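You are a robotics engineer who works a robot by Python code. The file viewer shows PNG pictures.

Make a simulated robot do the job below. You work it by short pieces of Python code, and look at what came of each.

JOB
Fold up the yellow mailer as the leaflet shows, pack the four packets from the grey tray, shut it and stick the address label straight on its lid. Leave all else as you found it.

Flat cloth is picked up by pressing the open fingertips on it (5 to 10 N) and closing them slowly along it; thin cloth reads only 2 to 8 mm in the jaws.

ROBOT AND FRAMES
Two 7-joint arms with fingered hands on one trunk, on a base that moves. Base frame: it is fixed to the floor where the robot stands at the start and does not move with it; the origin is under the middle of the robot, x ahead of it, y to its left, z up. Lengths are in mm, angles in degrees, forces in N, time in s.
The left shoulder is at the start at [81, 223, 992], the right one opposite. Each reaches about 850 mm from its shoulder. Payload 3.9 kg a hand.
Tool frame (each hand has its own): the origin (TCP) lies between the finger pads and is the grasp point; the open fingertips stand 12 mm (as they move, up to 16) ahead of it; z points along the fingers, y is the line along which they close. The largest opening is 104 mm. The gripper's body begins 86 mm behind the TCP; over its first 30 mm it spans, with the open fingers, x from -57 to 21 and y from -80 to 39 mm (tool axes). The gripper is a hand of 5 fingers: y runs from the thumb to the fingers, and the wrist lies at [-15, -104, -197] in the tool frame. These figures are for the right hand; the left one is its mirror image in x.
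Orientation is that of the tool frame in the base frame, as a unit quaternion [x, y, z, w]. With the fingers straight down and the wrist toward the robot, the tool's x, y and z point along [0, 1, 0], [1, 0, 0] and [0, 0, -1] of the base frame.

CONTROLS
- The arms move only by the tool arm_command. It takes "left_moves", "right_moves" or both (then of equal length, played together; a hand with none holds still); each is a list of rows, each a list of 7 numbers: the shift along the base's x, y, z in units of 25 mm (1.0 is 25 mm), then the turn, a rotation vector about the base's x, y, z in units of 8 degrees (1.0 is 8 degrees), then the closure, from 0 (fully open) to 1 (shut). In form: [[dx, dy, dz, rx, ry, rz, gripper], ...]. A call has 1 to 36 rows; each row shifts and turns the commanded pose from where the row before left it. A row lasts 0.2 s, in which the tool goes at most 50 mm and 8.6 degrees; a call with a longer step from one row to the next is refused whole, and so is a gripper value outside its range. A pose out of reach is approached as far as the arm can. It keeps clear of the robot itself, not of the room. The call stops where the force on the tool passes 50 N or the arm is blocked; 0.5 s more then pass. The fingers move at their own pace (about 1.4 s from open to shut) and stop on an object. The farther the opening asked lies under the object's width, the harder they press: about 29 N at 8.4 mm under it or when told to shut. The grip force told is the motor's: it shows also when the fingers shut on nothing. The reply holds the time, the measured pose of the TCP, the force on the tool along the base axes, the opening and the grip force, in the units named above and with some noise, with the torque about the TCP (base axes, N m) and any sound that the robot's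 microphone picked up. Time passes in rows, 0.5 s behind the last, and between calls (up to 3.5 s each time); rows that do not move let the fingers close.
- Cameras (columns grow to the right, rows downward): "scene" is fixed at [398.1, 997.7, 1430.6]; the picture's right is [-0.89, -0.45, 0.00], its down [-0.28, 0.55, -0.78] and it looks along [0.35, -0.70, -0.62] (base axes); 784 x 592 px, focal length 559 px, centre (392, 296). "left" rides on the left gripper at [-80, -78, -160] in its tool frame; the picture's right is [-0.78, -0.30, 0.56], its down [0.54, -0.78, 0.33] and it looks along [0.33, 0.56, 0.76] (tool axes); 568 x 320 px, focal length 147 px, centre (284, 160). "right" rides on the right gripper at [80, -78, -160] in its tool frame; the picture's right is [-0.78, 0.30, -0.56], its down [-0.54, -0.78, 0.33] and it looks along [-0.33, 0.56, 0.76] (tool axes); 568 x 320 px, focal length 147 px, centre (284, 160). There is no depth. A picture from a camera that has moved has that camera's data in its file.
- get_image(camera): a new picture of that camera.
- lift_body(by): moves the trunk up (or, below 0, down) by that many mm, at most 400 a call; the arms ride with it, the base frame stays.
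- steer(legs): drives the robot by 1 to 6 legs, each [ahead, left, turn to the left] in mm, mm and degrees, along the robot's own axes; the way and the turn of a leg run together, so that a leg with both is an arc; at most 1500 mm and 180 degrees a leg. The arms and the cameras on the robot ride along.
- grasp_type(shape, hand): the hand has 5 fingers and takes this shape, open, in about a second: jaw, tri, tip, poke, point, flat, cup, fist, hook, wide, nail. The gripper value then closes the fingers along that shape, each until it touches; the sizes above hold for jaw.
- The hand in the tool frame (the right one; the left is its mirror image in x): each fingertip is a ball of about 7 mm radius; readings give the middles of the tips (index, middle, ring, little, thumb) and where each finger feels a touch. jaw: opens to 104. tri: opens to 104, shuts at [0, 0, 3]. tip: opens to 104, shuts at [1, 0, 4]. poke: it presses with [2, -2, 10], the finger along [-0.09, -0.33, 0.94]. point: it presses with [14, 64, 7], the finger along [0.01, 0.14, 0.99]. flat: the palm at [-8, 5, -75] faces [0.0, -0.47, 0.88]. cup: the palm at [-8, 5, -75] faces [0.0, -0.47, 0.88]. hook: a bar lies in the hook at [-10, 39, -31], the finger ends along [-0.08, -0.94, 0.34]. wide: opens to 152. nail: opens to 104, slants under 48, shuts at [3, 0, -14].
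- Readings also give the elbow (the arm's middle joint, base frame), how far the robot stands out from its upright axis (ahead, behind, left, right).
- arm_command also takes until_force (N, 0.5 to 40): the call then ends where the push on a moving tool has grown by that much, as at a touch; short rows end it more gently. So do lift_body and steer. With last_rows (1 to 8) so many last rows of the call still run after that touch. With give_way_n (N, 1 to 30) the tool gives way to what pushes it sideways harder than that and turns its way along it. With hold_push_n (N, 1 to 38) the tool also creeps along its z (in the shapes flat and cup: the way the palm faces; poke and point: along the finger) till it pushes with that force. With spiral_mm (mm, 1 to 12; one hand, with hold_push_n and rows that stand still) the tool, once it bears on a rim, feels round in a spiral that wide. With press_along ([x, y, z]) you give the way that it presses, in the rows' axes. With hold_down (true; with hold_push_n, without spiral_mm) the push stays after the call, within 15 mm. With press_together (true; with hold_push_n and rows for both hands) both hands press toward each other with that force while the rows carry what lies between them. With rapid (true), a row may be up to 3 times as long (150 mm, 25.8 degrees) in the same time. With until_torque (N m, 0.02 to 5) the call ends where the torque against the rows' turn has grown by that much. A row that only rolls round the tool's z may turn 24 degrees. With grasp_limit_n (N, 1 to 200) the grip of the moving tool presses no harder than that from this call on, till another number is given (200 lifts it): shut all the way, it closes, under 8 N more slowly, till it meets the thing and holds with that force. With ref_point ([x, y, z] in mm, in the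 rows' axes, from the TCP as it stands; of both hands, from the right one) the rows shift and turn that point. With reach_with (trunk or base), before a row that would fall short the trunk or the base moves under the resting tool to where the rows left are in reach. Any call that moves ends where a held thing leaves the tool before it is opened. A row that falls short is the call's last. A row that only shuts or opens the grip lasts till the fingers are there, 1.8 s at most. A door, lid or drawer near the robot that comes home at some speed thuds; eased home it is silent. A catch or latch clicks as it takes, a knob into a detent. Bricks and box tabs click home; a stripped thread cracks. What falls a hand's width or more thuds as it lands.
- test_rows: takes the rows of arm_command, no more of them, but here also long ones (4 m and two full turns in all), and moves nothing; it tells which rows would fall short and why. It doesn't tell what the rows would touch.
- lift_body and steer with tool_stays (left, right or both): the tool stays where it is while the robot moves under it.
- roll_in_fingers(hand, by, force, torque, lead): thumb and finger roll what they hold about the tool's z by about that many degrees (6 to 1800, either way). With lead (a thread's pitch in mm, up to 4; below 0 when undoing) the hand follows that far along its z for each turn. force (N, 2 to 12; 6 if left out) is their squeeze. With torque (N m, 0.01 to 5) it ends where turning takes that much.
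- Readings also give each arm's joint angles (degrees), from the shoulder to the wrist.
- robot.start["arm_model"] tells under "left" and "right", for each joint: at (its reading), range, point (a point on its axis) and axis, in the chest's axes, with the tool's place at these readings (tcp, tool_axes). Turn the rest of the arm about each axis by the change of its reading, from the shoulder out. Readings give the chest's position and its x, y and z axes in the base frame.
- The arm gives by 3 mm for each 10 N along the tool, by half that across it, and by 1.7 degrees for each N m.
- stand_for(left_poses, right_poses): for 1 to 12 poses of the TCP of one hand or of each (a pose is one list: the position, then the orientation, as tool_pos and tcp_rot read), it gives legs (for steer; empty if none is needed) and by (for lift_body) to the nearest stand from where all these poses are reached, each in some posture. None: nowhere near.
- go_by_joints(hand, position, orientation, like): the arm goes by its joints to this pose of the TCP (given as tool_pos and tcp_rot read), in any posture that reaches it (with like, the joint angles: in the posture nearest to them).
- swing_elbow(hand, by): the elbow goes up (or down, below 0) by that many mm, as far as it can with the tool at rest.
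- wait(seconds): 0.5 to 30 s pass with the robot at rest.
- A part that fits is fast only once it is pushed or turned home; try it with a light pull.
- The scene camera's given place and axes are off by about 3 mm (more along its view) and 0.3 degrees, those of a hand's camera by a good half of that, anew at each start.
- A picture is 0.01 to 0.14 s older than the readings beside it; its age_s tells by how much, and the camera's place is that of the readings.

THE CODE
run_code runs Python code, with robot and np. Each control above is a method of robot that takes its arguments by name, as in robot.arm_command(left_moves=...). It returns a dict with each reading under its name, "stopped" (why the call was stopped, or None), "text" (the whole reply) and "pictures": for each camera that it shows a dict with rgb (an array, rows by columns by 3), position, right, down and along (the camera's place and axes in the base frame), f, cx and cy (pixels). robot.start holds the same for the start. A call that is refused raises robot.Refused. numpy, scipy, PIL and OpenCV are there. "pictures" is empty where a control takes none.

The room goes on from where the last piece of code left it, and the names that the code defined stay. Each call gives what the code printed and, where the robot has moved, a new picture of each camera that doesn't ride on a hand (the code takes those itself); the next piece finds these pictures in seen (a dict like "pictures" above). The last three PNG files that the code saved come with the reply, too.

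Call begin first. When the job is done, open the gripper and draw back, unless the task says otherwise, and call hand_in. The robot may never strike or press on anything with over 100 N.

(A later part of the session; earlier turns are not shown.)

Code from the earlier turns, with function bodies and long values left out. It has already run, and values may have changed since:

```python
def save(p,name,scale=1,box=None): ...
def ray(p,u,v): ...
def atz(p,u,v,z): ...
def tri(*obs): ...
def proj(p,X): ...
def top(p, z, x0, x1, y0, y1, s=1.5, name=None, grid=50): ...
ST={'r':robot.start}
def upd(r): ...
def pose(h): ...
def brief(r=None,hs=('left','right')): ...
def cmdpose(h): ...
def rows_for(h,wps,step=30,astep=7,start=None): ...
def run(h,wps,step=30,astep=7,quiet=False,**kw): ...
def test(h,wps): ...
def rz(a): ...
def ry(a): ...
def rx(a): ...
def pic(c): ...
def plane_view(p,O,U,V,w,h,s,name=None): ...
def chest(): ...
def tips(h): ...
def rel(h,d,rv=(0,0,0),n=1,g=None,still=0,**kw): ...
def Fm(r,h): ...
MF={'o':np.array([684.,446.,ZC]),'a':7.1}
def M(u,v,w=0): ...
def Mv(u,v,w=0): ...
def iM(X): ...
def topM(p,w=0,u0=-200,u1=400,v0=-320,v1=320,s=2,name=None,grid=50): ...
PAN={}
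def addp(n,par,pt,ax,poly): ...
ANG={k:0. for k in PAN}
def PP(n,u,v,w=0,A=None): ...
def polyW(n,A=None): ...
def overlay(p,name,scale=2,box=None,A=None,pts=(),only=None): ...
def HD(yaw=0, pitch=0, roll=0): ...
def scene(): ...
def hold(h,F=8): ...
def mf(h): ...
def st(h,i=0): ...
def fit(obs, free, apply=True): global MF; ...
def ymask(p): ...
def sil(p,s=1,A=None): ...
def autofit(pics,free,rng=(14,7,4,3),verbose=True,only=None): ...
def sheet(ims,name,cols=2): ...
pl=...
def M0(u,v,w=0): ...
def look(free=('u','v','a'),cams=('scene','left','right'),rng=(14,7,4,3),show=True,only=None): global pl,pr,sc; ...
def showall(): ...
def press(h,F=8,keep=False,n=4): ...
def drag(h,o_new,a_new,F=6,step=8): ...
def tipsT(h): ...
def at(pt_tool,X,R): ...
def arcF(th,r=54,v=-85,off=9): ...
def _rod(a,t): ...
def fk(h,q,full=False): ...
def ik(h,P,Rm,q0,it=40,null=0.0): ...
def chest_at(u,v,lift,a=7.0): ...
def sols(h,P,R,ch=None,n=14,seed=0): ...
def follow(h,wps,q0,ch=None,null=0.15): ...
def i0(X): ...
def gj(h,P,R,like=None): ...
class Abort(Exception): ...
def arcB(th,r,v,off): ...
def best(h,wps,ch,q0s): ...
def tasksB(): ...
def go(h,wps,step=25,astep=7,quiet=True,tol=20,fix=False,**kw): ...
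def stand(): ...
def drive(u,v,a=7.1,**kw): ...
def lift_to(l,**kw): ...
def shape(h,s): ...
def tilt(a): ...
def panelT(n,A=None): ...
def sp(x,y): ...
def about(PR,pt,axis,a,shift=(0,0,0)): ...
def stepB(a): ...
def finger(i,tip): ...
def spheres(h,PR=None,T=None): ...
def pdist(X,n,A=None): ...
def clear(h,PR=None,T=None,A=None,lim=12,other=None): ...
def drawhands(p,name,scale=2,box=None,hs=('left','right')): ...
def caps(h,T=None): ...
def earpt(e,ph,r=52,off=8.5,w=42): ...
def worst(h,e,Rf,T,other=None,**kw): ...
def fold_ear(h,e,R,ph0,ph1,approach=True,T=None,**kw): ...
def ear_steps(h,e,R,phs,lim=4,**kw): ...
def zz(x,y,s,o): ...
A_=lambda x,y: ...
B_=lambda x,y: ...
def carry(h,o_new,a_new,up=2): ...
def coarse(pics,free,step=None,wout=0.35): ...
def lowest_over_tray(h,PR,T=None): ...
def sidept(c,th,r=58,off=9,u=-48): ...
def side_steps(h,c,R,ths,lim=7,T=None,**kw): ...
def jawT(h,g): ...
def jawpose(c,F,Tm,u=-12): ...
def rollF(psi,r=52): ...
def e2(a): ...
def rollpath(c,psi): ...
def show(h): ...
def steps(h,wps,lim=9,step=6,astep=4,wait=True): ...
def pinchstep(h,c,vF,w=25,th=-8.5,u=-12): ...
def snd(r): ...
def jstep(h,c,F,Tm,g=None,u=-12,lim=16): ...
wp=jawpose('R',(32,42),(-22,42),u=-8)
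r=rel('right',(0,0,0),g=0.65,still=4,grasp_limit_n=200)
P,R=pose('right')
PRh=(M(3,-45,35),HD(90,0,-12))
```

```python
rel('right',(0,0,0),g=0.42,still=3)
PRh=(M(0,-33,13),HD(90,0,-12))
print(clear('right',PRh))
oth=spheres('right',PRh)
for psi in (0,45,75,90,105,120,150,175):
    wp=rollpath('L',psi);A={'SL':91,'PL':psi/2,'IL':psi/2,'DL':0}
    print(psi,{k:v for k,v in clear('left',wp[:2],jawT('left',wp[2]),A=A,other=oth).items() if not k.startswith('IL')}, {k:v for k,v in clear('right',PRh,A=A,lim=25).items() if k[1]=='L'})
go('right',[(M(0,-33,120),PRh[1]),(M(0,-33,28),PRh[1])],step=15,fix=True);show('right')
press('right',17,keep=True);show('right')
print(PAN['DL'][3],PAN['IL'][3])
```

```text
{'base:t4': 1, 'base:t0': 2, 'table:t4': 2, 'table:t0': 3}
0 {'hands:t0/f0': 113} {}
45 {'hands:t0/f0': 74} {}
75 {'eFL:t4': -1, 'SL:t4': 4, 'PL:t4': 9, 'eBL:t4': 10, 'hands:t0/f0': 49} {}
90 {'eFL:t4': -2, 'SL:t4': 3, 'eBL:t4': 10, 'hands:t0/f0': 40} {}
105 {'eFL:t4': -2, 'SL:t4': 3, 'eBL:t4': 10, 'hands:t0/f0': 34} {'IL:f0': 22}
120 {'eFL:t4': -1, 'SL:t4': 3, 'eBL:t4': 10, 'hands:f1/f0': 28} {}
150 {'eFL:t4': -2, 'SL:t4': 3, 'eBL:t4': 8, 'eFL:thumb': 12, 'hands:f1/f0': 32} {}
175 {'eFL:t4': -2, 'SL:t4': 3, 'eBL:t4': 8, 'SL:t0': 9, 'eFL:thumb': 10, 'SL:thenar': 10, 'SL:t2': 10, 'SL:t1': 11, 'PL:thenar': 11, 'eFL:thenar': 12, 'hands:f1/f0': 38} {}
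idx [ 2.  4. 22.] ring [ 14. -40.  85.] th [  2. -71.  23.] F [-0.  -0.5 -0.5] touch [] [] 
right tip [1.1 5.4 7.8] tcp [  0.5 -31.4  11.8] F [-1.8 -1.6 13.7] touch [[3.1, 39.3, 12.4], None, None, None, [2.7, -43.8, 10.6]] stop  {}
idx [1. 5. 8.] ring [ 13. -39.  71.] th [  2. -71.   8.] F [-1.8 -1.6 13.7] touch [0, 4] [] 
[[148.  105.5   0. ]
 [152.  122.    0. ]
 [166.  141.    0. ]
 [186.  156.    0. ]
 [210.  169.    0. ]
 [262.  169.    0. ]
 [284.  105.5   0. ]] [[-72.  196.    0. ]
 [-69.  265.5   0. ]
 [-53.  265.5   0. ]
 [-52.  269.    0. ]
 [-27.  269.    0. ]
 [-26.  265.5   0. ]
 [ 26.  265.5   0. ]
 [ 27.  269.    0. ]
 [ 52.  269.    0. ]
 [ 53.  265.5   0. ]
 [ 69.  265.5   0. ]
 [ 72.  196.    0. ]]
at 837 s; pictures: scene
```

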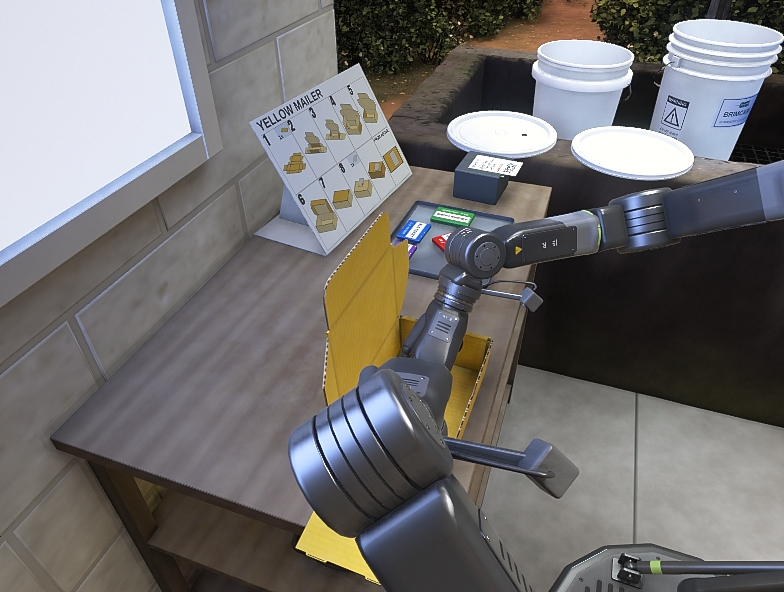

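```python
shape('left','point');rel('left',(0,0,0),g=0,still=2)
T=tipsT('left')[0];print(T)
Rd=HD(-25,45)
wps=[at(T,M(-10,165,170),Rd),at(T,M(35,156,131),Rd)]
for u in (35,80,115): print(clear('left',at(T,M(u,156,131),Rd),other=spheres('right'),lim=20))
go('left',wps,step=20,fix=True);print(ST['r']['left_joint angles'])
for u,v,w in ((55,156,131),(70,157,131),(85,157,130),(97,155,129),(108,153,128)):
    go('left',[at(T,M(u,v,w),Rd)],step=5);upd(robot.wait(seconds=0.5));show('left')
    if np.linalg.norm(mf('left'))>7: break
look(('lid','DL'),cams=('scene','left','right'),rng=(30,14,7,4))
```

```text
[-14.   61.7   0.5]
{'hands:t0/palm': 148}
{'DL:f0': -8, 'DL:t0': -7, 'DL:t4': 15, 'hands:thumb/f0': 154}
{'DL:t4': 2, 'DL:f0': 5, 'DL:thumb': 7, 'hands:thumb/f3': 164}
[5.7, 24.4, -11.2, 107.5, 49.2, -23.9, -23.4]
idx [ 57. 158. 132.] ring [-12. 234. 127.] th [ 18. 172. 131.] F [ 0.2 -0.7  0. ] touch [] [] 
idx [ 70. 158. 134.] ring [ -0. 232. 127.] th [ 30. 171. 130.] F [-0.5 -0.3 -0.4] touch [0] [] 
idx [ 86. 157. 131.] ring [ 17. 233. 125.] th [ 47. 172. 128.] F [-1.3  0.1 -0.1] touch [0] [] 
idx [ 98. 154. 131.] ring [ 29. 230. 125.] th [ 59. 169. 129.] F [-1.7  1.  -0.4] touch [0] [] 
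idx [107. 153. 130.] ring [ 39. 229. 123.] th [ 69. 167. 127.] F [-2.   0.3  0.4] touch [0] [] 
fit o [-68.7  39.8   0. ] a 5.0 {'lid': -13.3, 'DL': -20.1} n 402 med 1.17
at 852 s; pictures: scene, a.png, b.png, c.png
```

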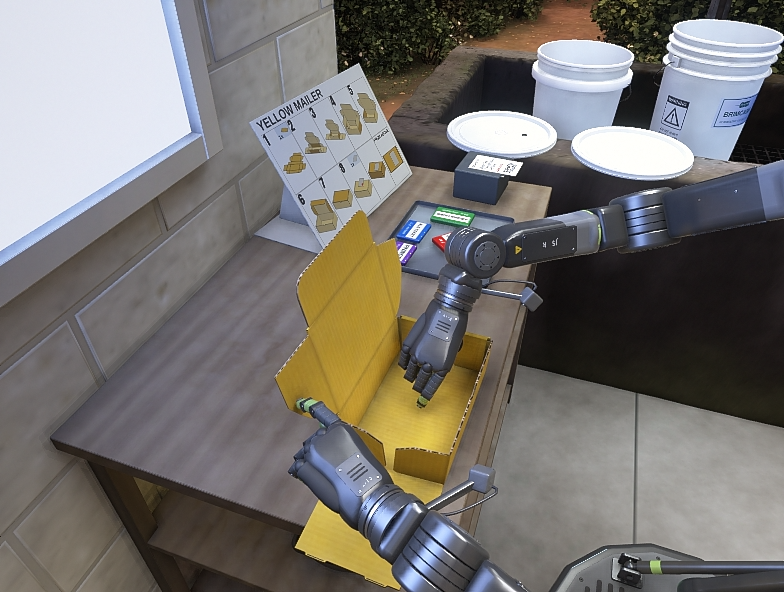

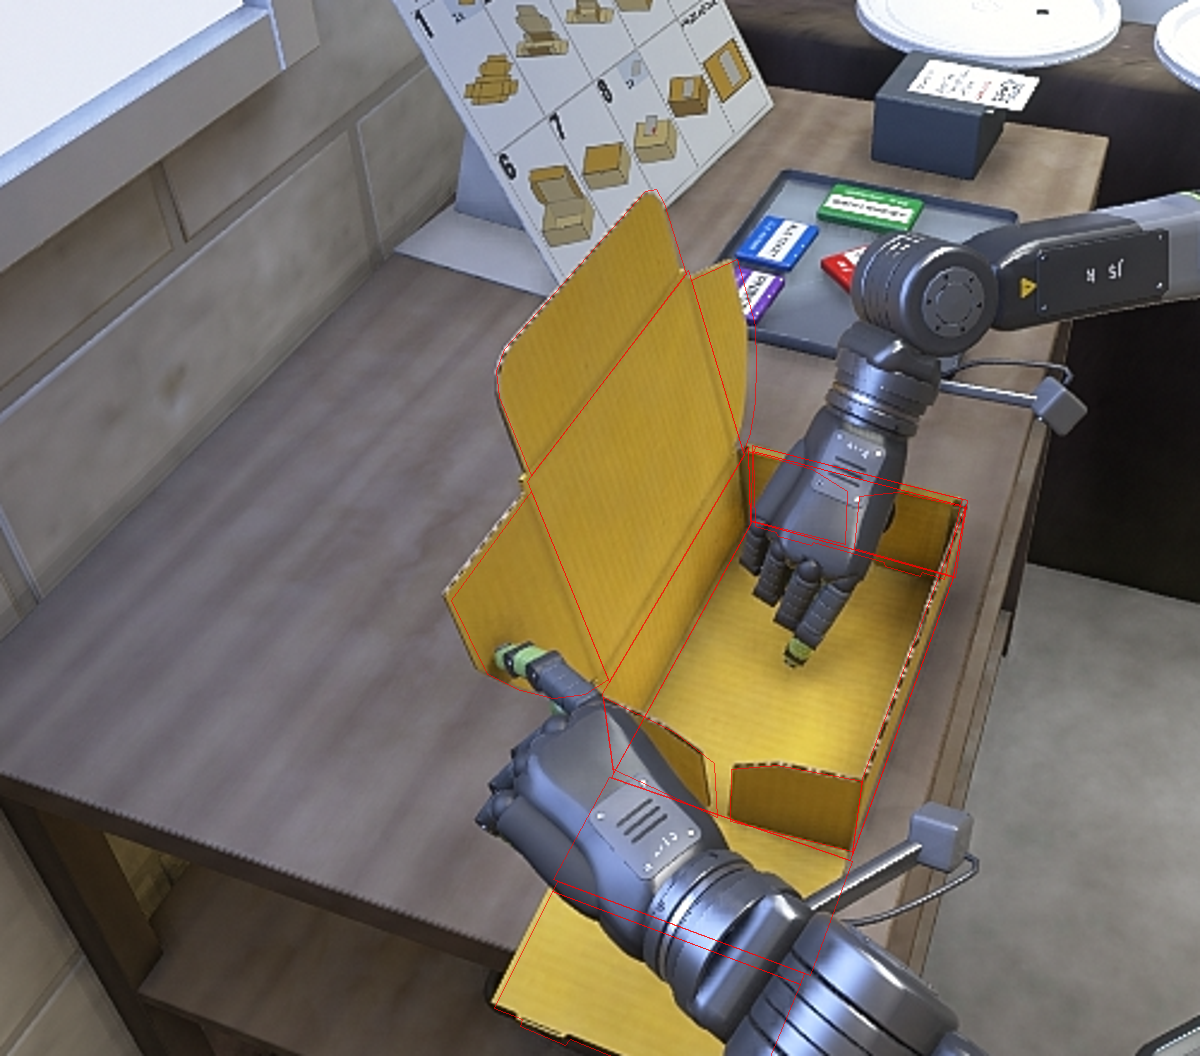

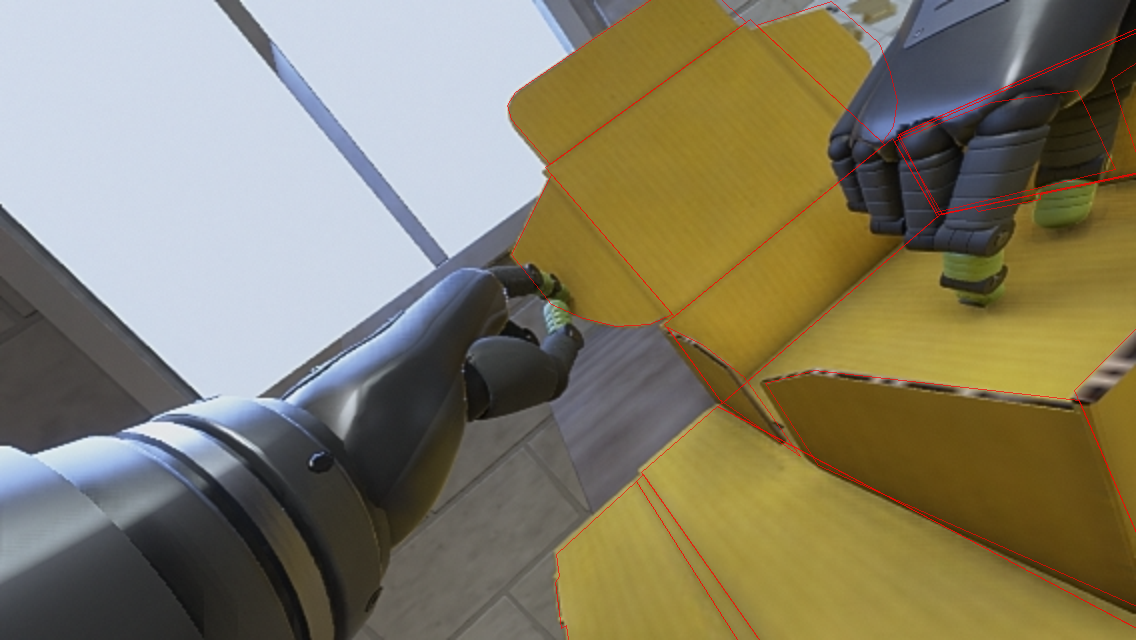

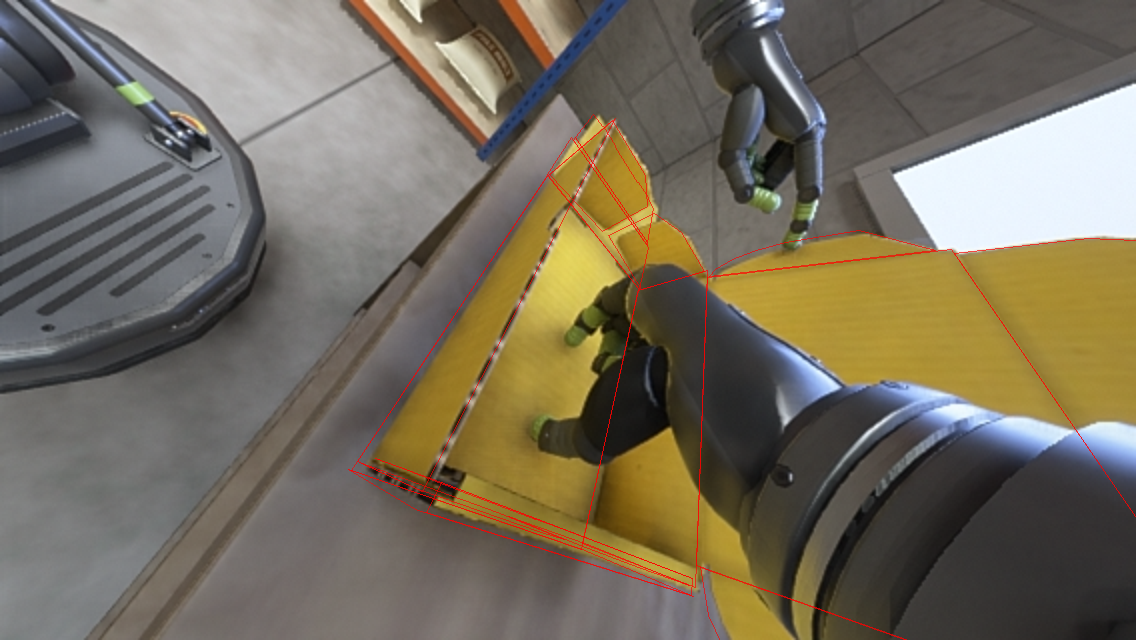

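```python
for u,v,w in ((118,151,126),):
    go('left',[at(T,M(u,v,w),Rd)],step=5);upd(robot.wait(seconds=0.5));show('left')
go('left',[at(T,M(75,157,131),Rd),at(T,M(20,175,140),Rd)],step=8);upd(robot.wait(seconds=1))
ANG['lid']=-3;ANG['DL']=0
look(('lid','DL','eFL','eBL'),cams=('scene','left','right'),rng=(20,14,7,4))
```

```text
idx [115. 153. 127.] ring [ 47. 228. 122.] th [ 77. 166. 125.] F [-1.9  0.8  1.3] touch [0] [] 
fit o [-68.7  39.8   0. ] a 5.0 {'lid': -7.8, 'DL': -12.4, 'eFL': 62.0, 'eBL': 67.9} n 550 med 1.16
at 858 s; pictures: scene, a.png, b.png, c.png
```

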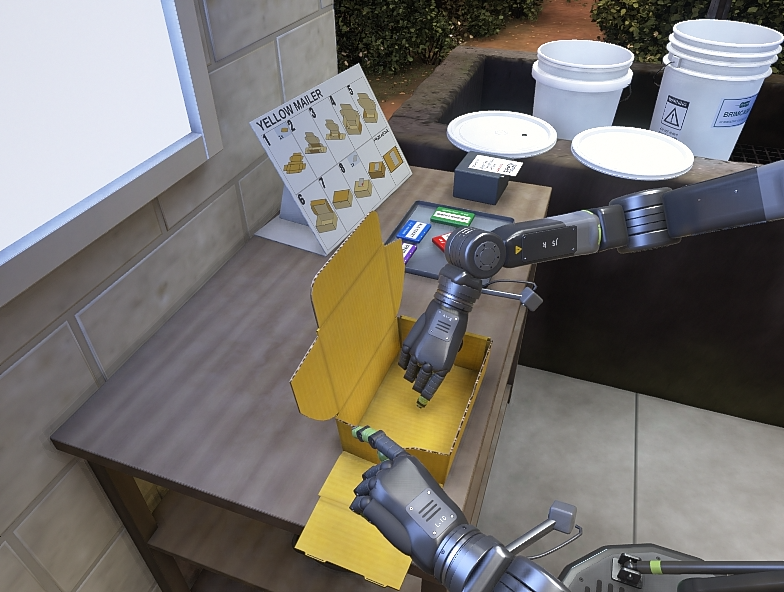

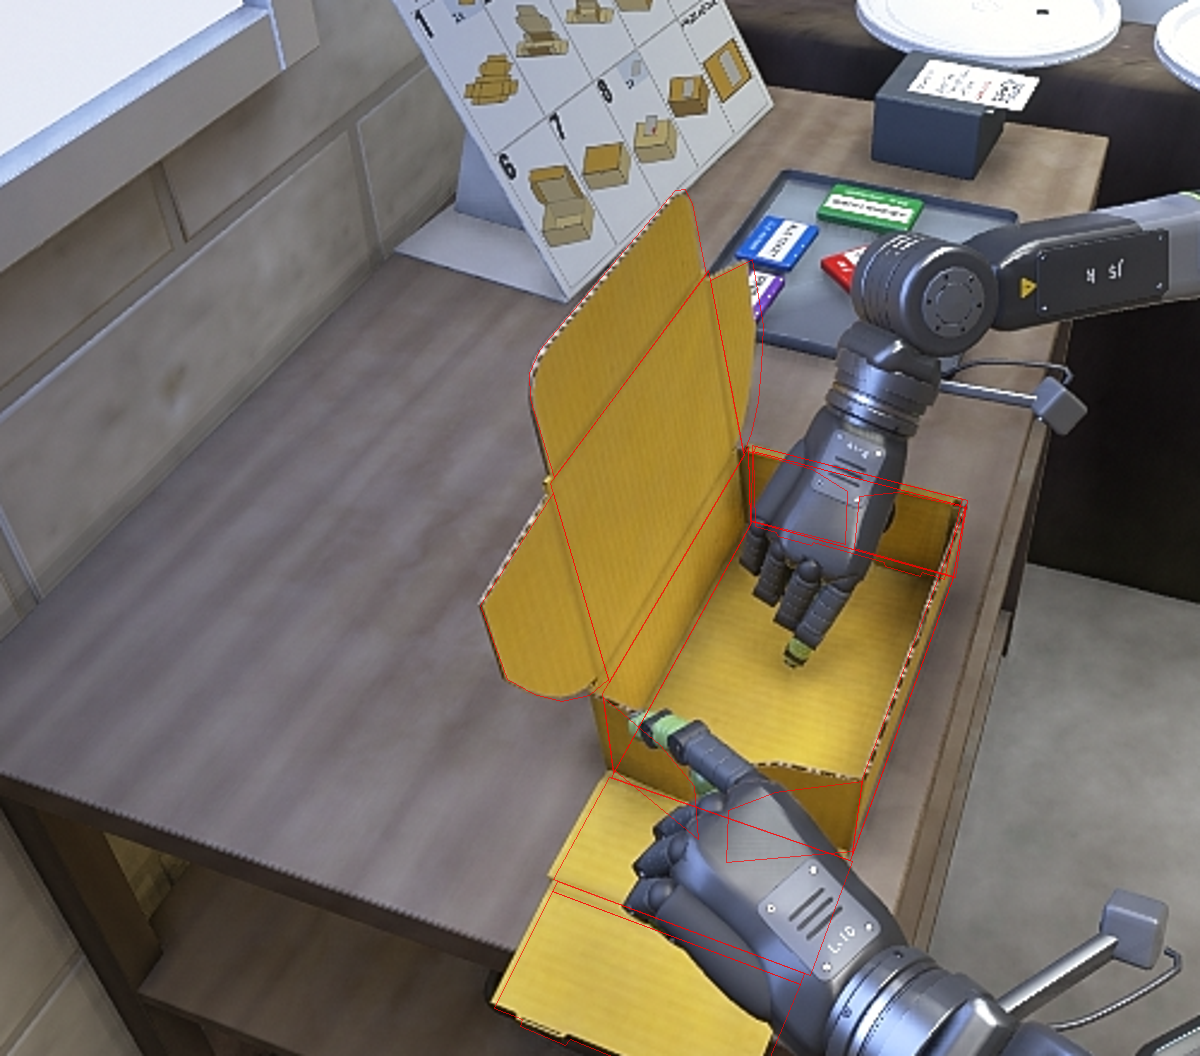

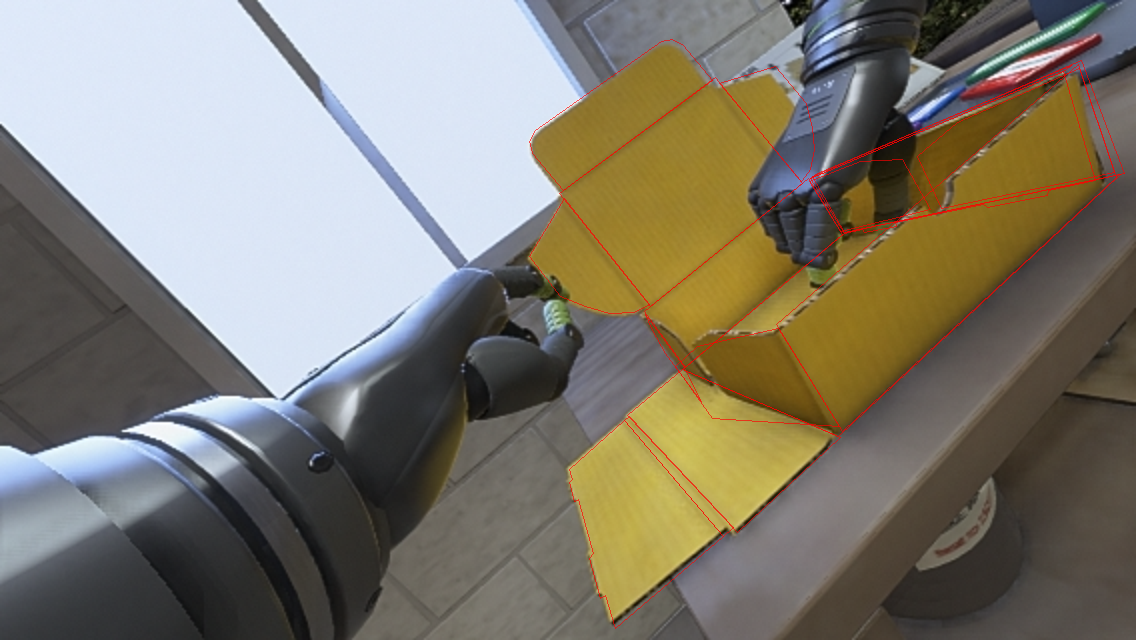

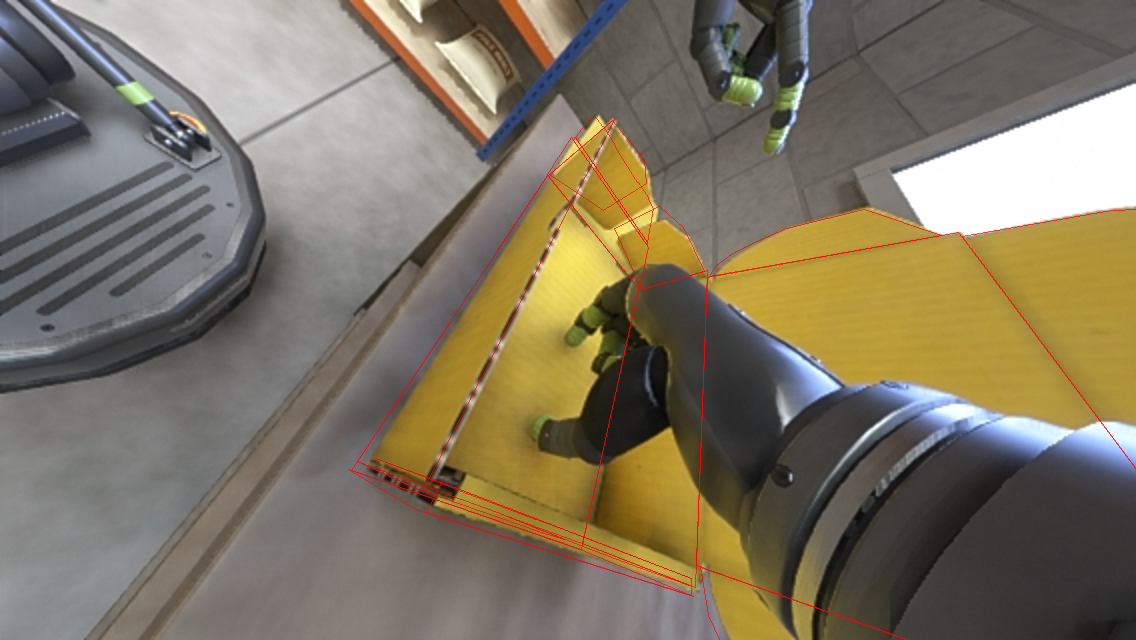

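```python
ANG['eFL']=83;ANG['eBL']=83
print(PAN['eFL'][3],PAN['eBL'][3])
go('left',[at(T,M(-20,260,120),HD(-45,45))],step=20)
look(None)
save(pl,'b2.png',3.5,(250,60,568,320))
```

```text
[[ -78.  114.    0.]
 [ -78.  185.    0.]
 [-127.  185.    0.]
 [-140.  160.    0.]
 [-143.  114.    0.]] [[ 78. 114.   0.]
 [ 78. 185.   0.]
 [127. 185.   0.]
 [140. 160.   0.]
 [143. 114.   0.]]
at 859 s; pictures: scene, b.png, c.png, b2.png
```

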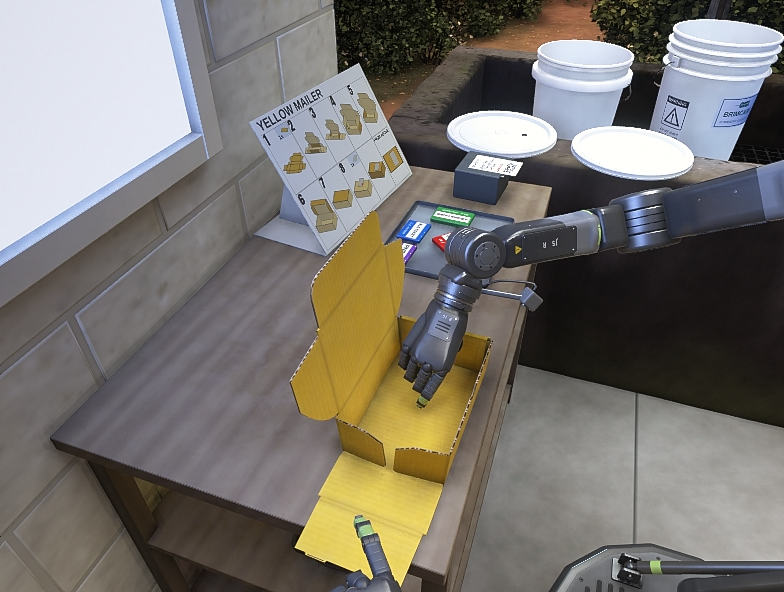

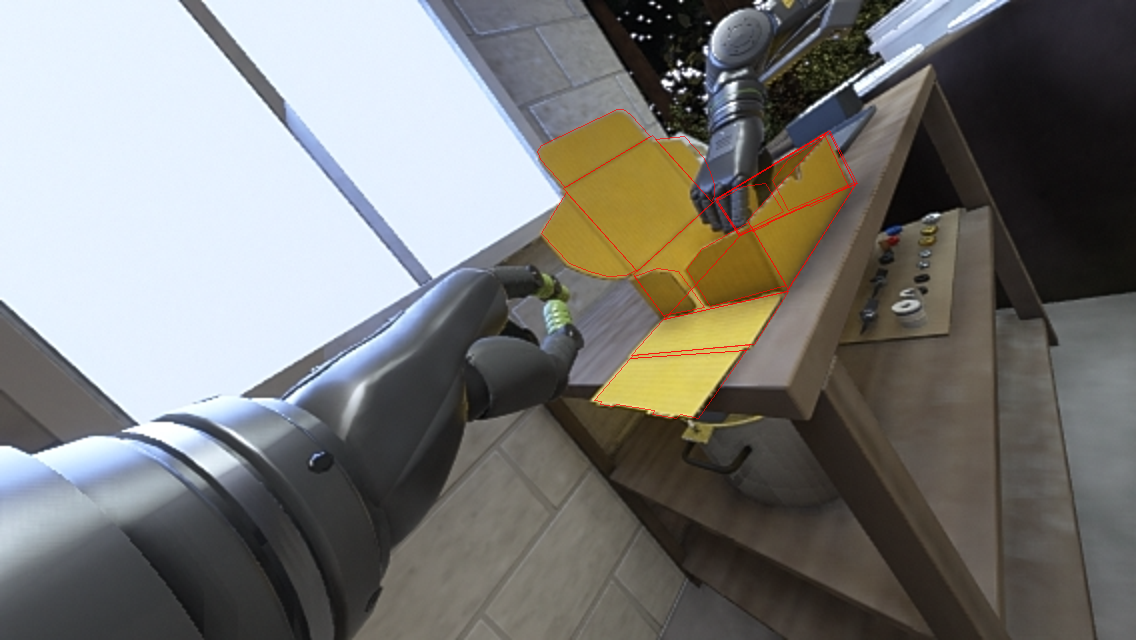

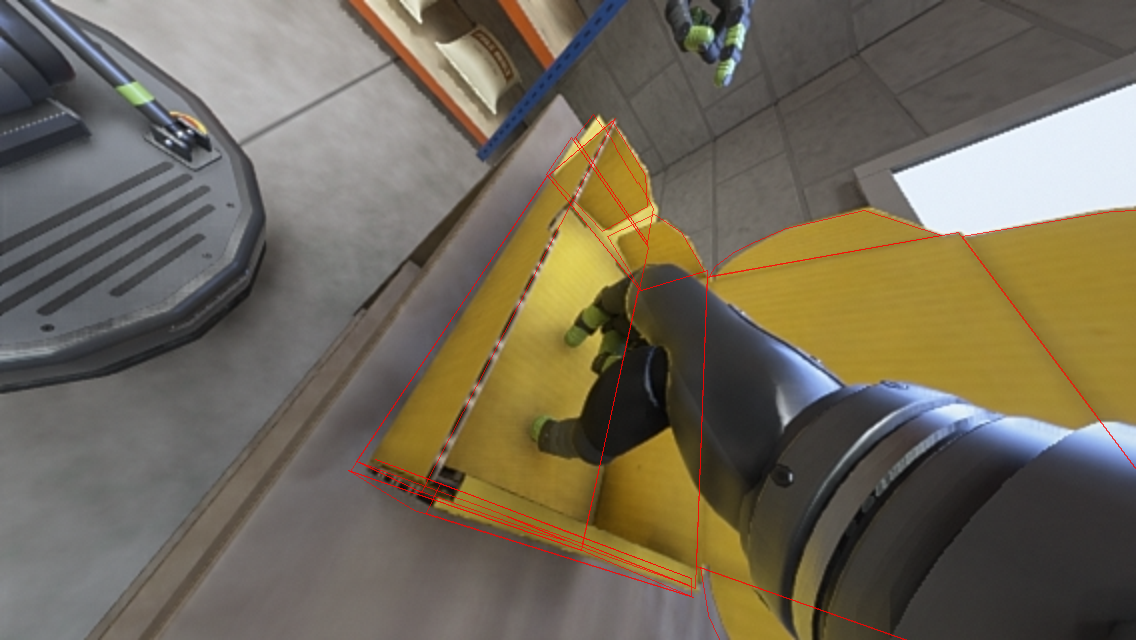

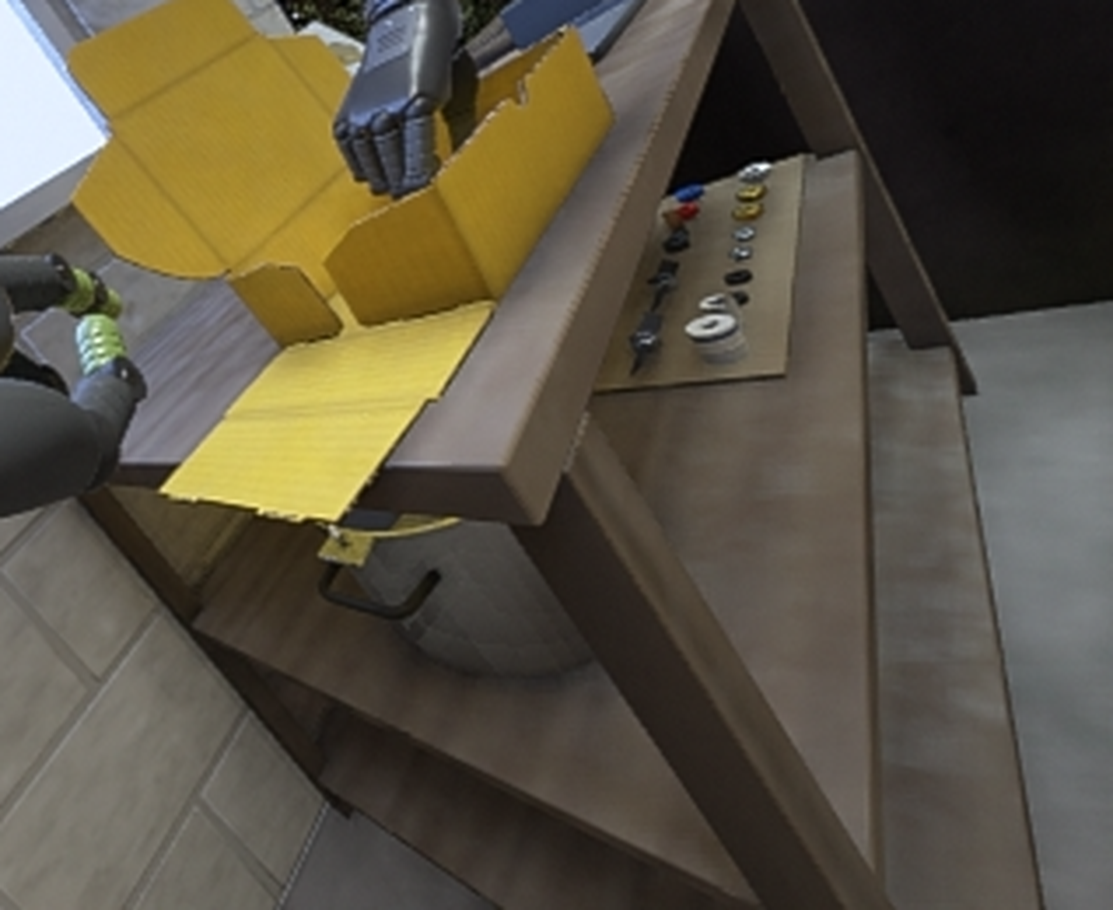

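```python
Re=HD(-80,35)
for e in ('eFL','eBL'):
    for ph in (75,100,124):
        print(e,ph,clear('left',at(T,earpt(e,ph,r=55,w=24),Re),A={e:max(ph,83)},other=spheres('right')))
wps=[at(T,M(-18,190,70),Re),at(T,earpt('eFL',65,r=55,w=24),Re)]
print(test('left',wps+[at(T,earpt('eFL',124,r=55,w=24),Re)])[:200])
```

```text
eFL 75 {'PL:thumb': 3, 'IL:thumb': 3, 'SL:thumb': 4, 'PL:t4': 5, 'IL:t4': 5, 'table:thumb': 5, 'eFL:t0': 6, 'SL:t4': 6, 'table:t4': 7, 'IL:thenar': 8, 'table:thenar': 9, 'IL:f1': 10, 'IL:t1': 11, 'table:f1': 11, 'hands:t0/f0': 113}
eFL 100 {'eFL:t0': -1, 'SL:thumb': 3, 'SL:t4': 5, 'table:thumb': 5, 'table:t4': 7, 'PL:thenar': 8, 'PL:thumb': 8, 'IL:thenar': 8, 'IL:thumb': 9, 'table:thenar': 9, 'SL:f1': 10, 'PL:f1': 10, 'SL:thenar': 11, 'SL:t1': 11, 'PL:t1': 11, 'IL:f1': 11, 'table:f1': 11, 'IL:t1': 12, 'hands:t0/f0': 89}
eFL 124 {'eFL:t0': -1, 'SL:thumb': 3, 'SL:t4': 5, 'table:thumb': 5, 'table:t4': 7, 'SL:thenar': 8, 'PL:thenar': 9, 'table:thenar': 9, 'SL:f1': 10, 'eFL:f0': 11, 'SL:t1': 11, 'table:f1': 11, 'hands:t0/f0': 68}
eBL 75 {'PL:thumb': 3, 'IL:thumb': 3, 'SL:thumb': 4, 'PL:t4': 5, 'IL:t4': 5, 'table:thumb': 5, 'eBL:t0': 6, 'SL:t4': 6, 'table:t4': 7, 'IL:thenar': 8, 'table:thenar': 9, 'IL:f1': 10, 'IL:t1': 11, 'table:f1': 11, 'hands:t0/f0': 115}
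eBL 100 {'eBL:t0': -1, 'SL:thumb': 3, 'SL:t4': 5, 'table:thumb': 5, 'table:t4': 7, 'PL:thenar': 8, 'PL:thumb': 8, 'IL:thenar': 8, 'IL:thumb': 9, 'table:thenar': 9, 'SL:f1': 10, 'PL:f1': 10, 'SL:thenar': 11, 'SL:t1': 11, 'PL:t1': 11, 'IL:f1': 11, 'table:f1': 11, 'IL:t1': 12, 'hands:t0/f0': 91}
eBL 124 {'eBL:t0': -1, 'SL:thumb': 3, 'SL:t4': 5, 'table:thumb': 5, 'table:t4': 7, 'SL:thenar': 8, 'eFL:t4': 9, 'PL:thenar': 9, 'table:thenar': 9, 'SL:f1': 10, 'SL:t1': 11, 'table:f1': 11, 'eBL:f0': 12, 'hands:t0/f0': 71}
every row is in reach
left fingertips at the last pose, as now bent (base frame): [[579.0, 565.0, 788.0], [578.0, 658.0, 796.0], [592.0, 666.0, 799.0], [603.0, 672.0, 801.0], [564.0, 603.0, 793.0]]
at 859 s; pictures: scene
```

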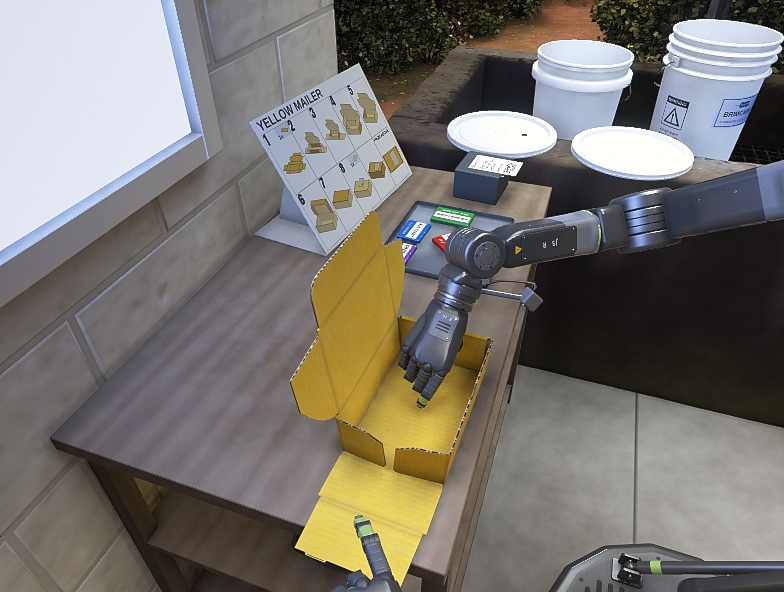

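```python
Re=HD(-85,28)
go('left',[at(T,M(-18,190,70),Re),at(T,earpt('eFL',65,r=55,w=25),Re)],step=15,fix=True);print(ST['r']['left_joint angles'])
ear_steps('left','eFL',Re,(85,100,112,123),r=55,w=25)
go('left',[at(T,earpt('eFL',95,r=55,w=25),Re),at(T,M(-5,150,27),Re),at(T,earpt('eBL',65,r=55,w=25),Re)],step=8,fix=True)
ear_steps('left','eBL',Re,(85,100,112,123),r=55,w=25)
go('left',[at(T,earpt('eBL',95,r=55,w=25),Re),at(T,M(10,160,30),Re),at(T,M(-10,230,70),Re)],step=10)
ANG['eFL']=92;ANG['eBL']=92
look(None)
```

```text
[40.8, 29.3, -30.5, 54.3, 106.4, -80.6, -93.5]
85 [-20.8 126.4  22.5] [-0.1  0.1 -0.1]
100 [-19.2 111.8  26.6] [ 0.   0.2 -0.1]
112 [-20.6 102.3  25.9] [0.7 0.5 0.2]
123 [-23.5  91.1  27.4] [ 0.6  0.5 -0.2]
85 [ 21.8 129.2  25.5] [0.2 0.1 0.1]
100 [ 14.9 112.7  25.3] [-0.   0.6 -0. ]
112 [ 18.1 102.3  27.7] [-0.4  0.1  0.3]
123 [22.3 91.3 25.2] [-0.3  0.5 -0.3]
at 884 s; pictures: scene, a.png, b.png, c.png
```

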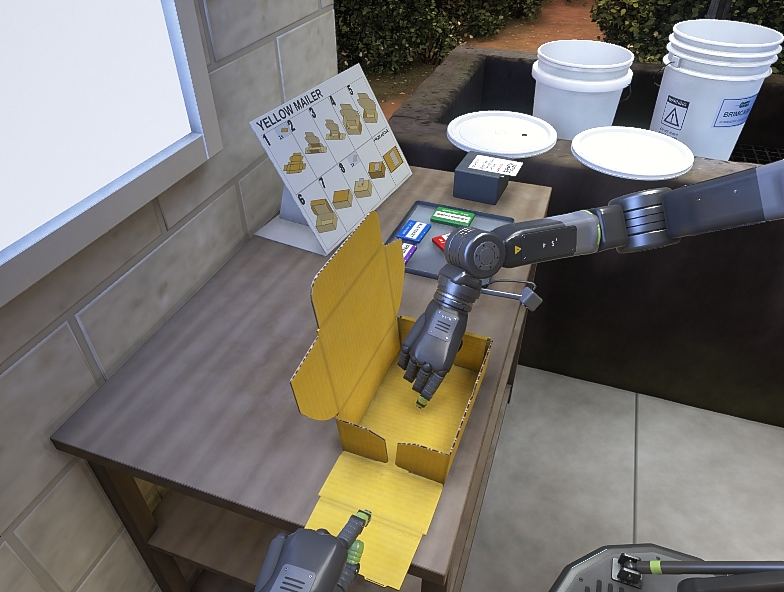

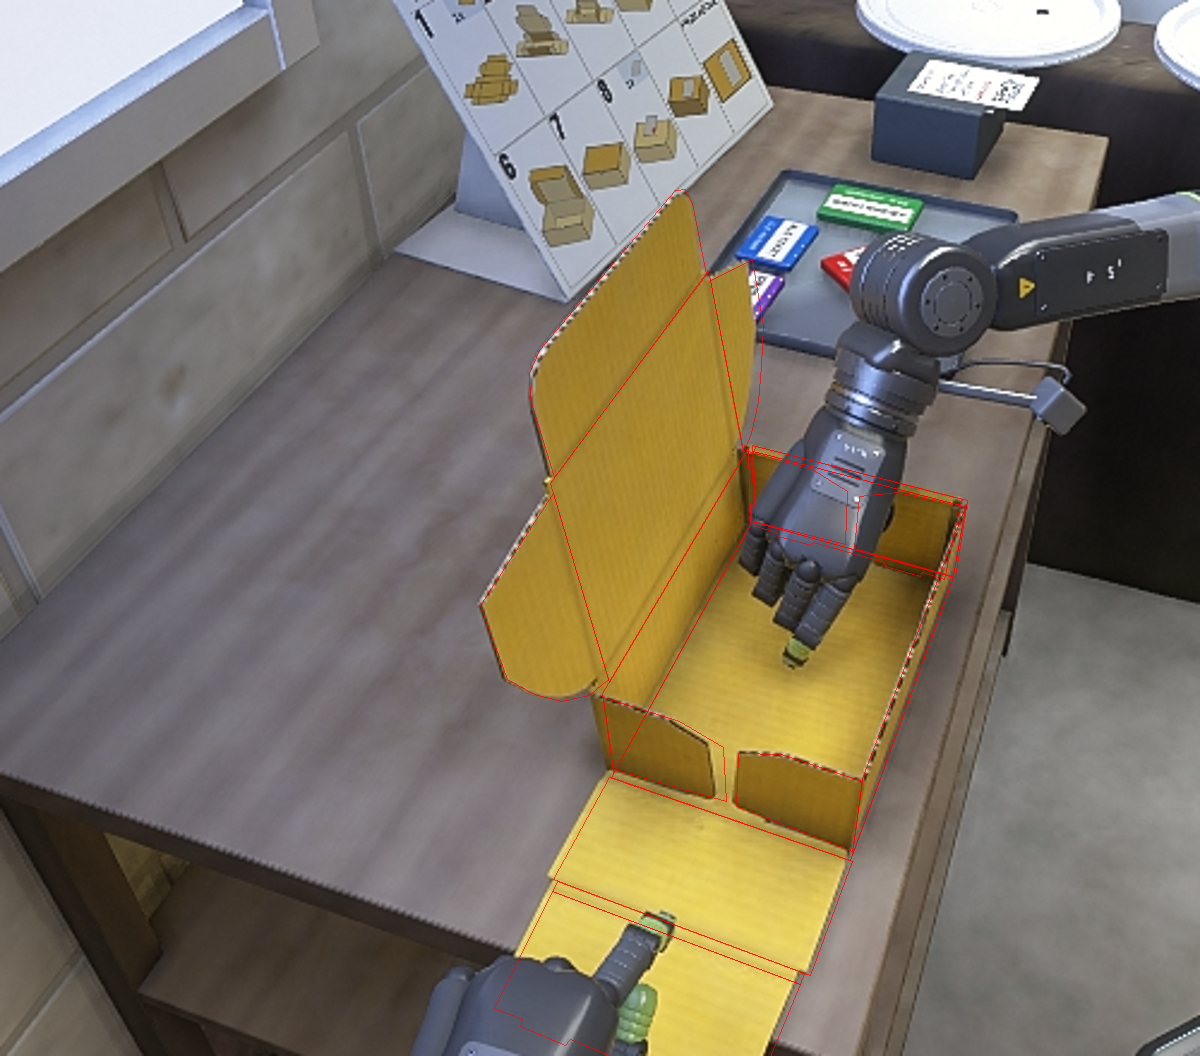

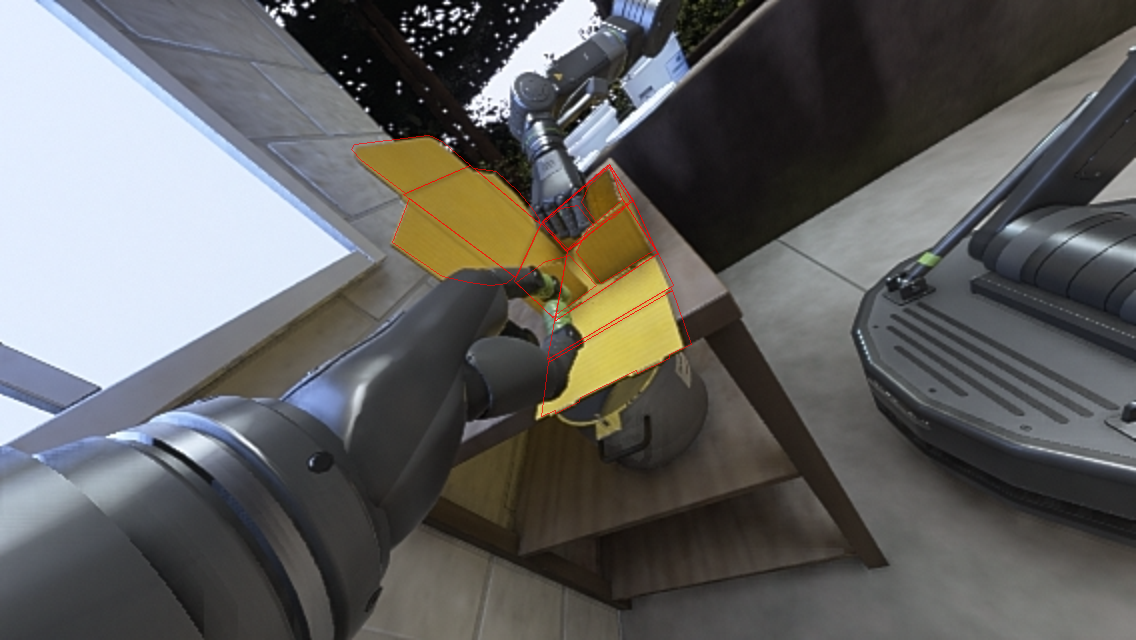

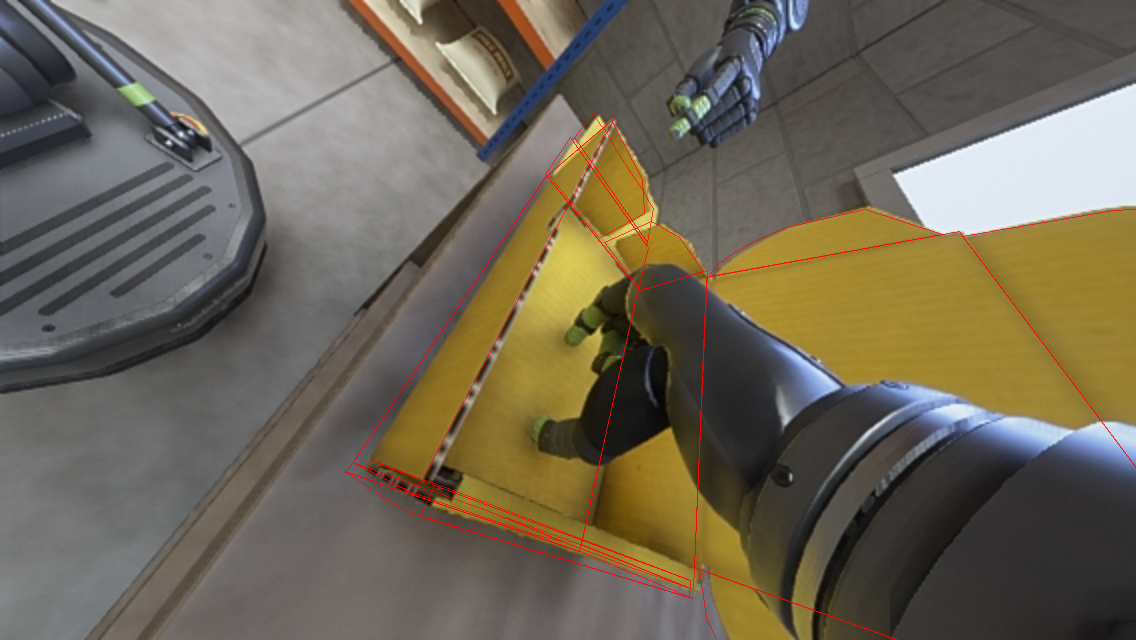

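```python
Rs=HD(-65,58)
under=[at(T,M(-10,305,30),Rs),at(T,M(-10,300,-30),Rs),at(T,M(-10,252,-28),Rs)]
arc=[at(T,sidept('L',th,r=r_,u=-10,off=o_),Rs) for th,r_,o_ in ((0,134,12),(10,128,10),(20,110,10),(30,90,10),(45,66,10),(60,60,9),(75,58,9),(90,58,9))]
for w in under: print(clear('left',w))
for w,th in zip(arc,(0,10,20,30,45,60,75,90)): print(th,clear('left',w,A={'SL':th},other=spheres('right')))
print(test('left',under+arc)[:300]);print(follow('left',under+arc,ST['r']['left_joint angles'])[:2])
```

```text
{}
{}
{'IL:f0': 8, 'IL:t0': 9}
0 {'IL:t0': -5, 'IL:f0': -4, 'hands:t0/f0': 231}
10 {'IL:f0': -7, 'IL:t0': -6, 'hands:t0/f0': 222}
20 {'IL:f0': -4, 'IL:t0': -3, 'hands:t0/f0': 199}
30 {'IL:f0': 0, 'IL:t0': 1, 'table:thumb': 4, 'table:t4': 6, 'PL:t0': 7, 'hands:t0/f0': 174}
45 {'table:thumb': -4, 'table:t4': 0, 'SL:t0': 1, 'PL:t0': 2, 'table:thenar': 2, 'IL:t0': 4, 'table:f1': 4, 'table:t1': 5, 'IL:f0': 6, 'PL:f0': 8, 'SL:f0': 12, 'hands:t0/f0': 145}
60 {'table:thenar': -3, 'SL:t0': 0, 'table:thumb': 1, 'PL:t0': 5, 'table:f1': 7, 'IL:t0': 8, 'table:t4': 8, 'table:f2': 8, 'table:t1': 8, 'table:t2': 9, 'PL:f0': 10, 'IL:f0': 10, 'SL:f0': 11, 'hands:t0/f0': 128}
75 {'SL:t0': 0, 'table:thenar': 3, 'PL:t0': 7, 'table:thumb': 7, 'hands:t0/f0': 114}
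90 {'SL:t0': 0, 'eFL:t0': 6, 'table:thenar': 7, 'PL:t0': 8, 'table:thumb': 12, 'hands:t0/f0': 100}
left hand would fall short: row 1, 2, 3, 4, 5 (row 1: the arm is stretched; short by 32.0 mm and 13.0 degrees; another posture of the arm reaches the last pose; with reach_with the robot looks for a place from which the rows are in reach)
left fingertips at the last pose, as now bent (base frame): [
(0.0, 67.0)
at 884 s; pictures: scene
```

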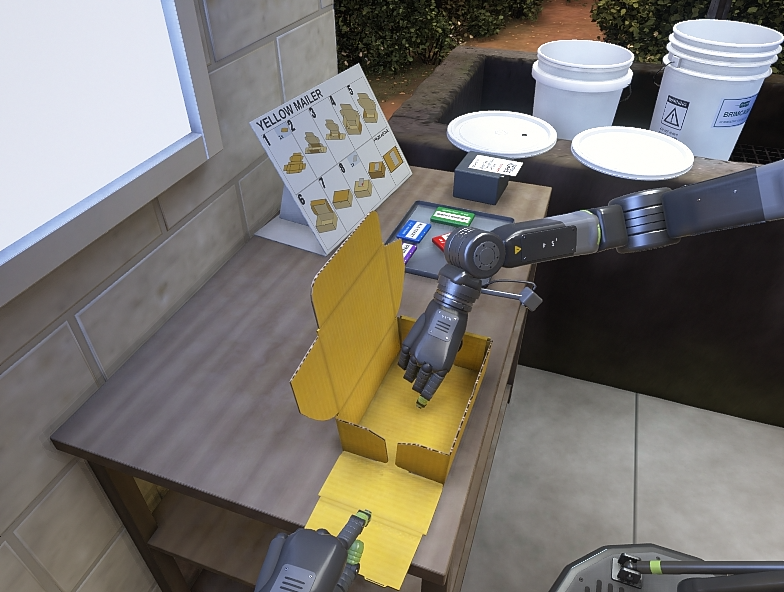

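```python
q0=ST['r']['left_joint angles']
for yaw in (-20,-30,-40,-50):
  for pit in (48,56):
    Rs=HD(yaw,pit);u=-45
    under=[at(T,M(u-25,285,30),Rs),at(T,M(u-25,285,-24),Rs),at(T,M(u,254,-24),Rs)]
    specs=((0,136,12),(10,130,10),(20,118,10),(30,105,10),(45,92,10),(60,75,9),(75,62,9),(90,60,9))
    arc=[at(T,sidept('L',th,r=r_,u=u,off=o_),Rs) for th,r_,o_ in specs]
    tb=min([v for w in under+arc for k,v in clear('left',w,lim=30).items() if k.startswith('table') and k!='table:t0' and k!='table:f0']+[30])
    fl=min([v for w in under for k,v in clear('left',w,lim=30).items() if not k.startswith('table')]+[30])
    print(yaw,pit,tb,fl,follow('left',under+arc,q0)[:2],test('left',under+arc)[:50])
```

```text
-20 48 8 -4 (27.9, 0.0) every row is in reach
left fingertips at the last 
-20 56 3 0 (21.2, 0.1) every row is in reach
left fingertips at the last 
-30 48 12 -3 (32.4, 0.1) every row is in reach
left fingertips at the last 
-30 56 5 1 (24.7, 0.1) every row is in reach
left fingertips at the last 
-40 48 16 -1 (33.5, 0.1) every row is in reach
left fingertips at the last 
-40 56 9 3 (27.2, 0.1) every row is in reach
left fingertips at the last 
-50 48 21 0 (35.6, 0.1) every row is in reach
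left fingertips at the last 
-50 56 10 3 (30.2, 0.1) every row is in reach
left fingertips at the last
at 884 s; pictures: scene
```

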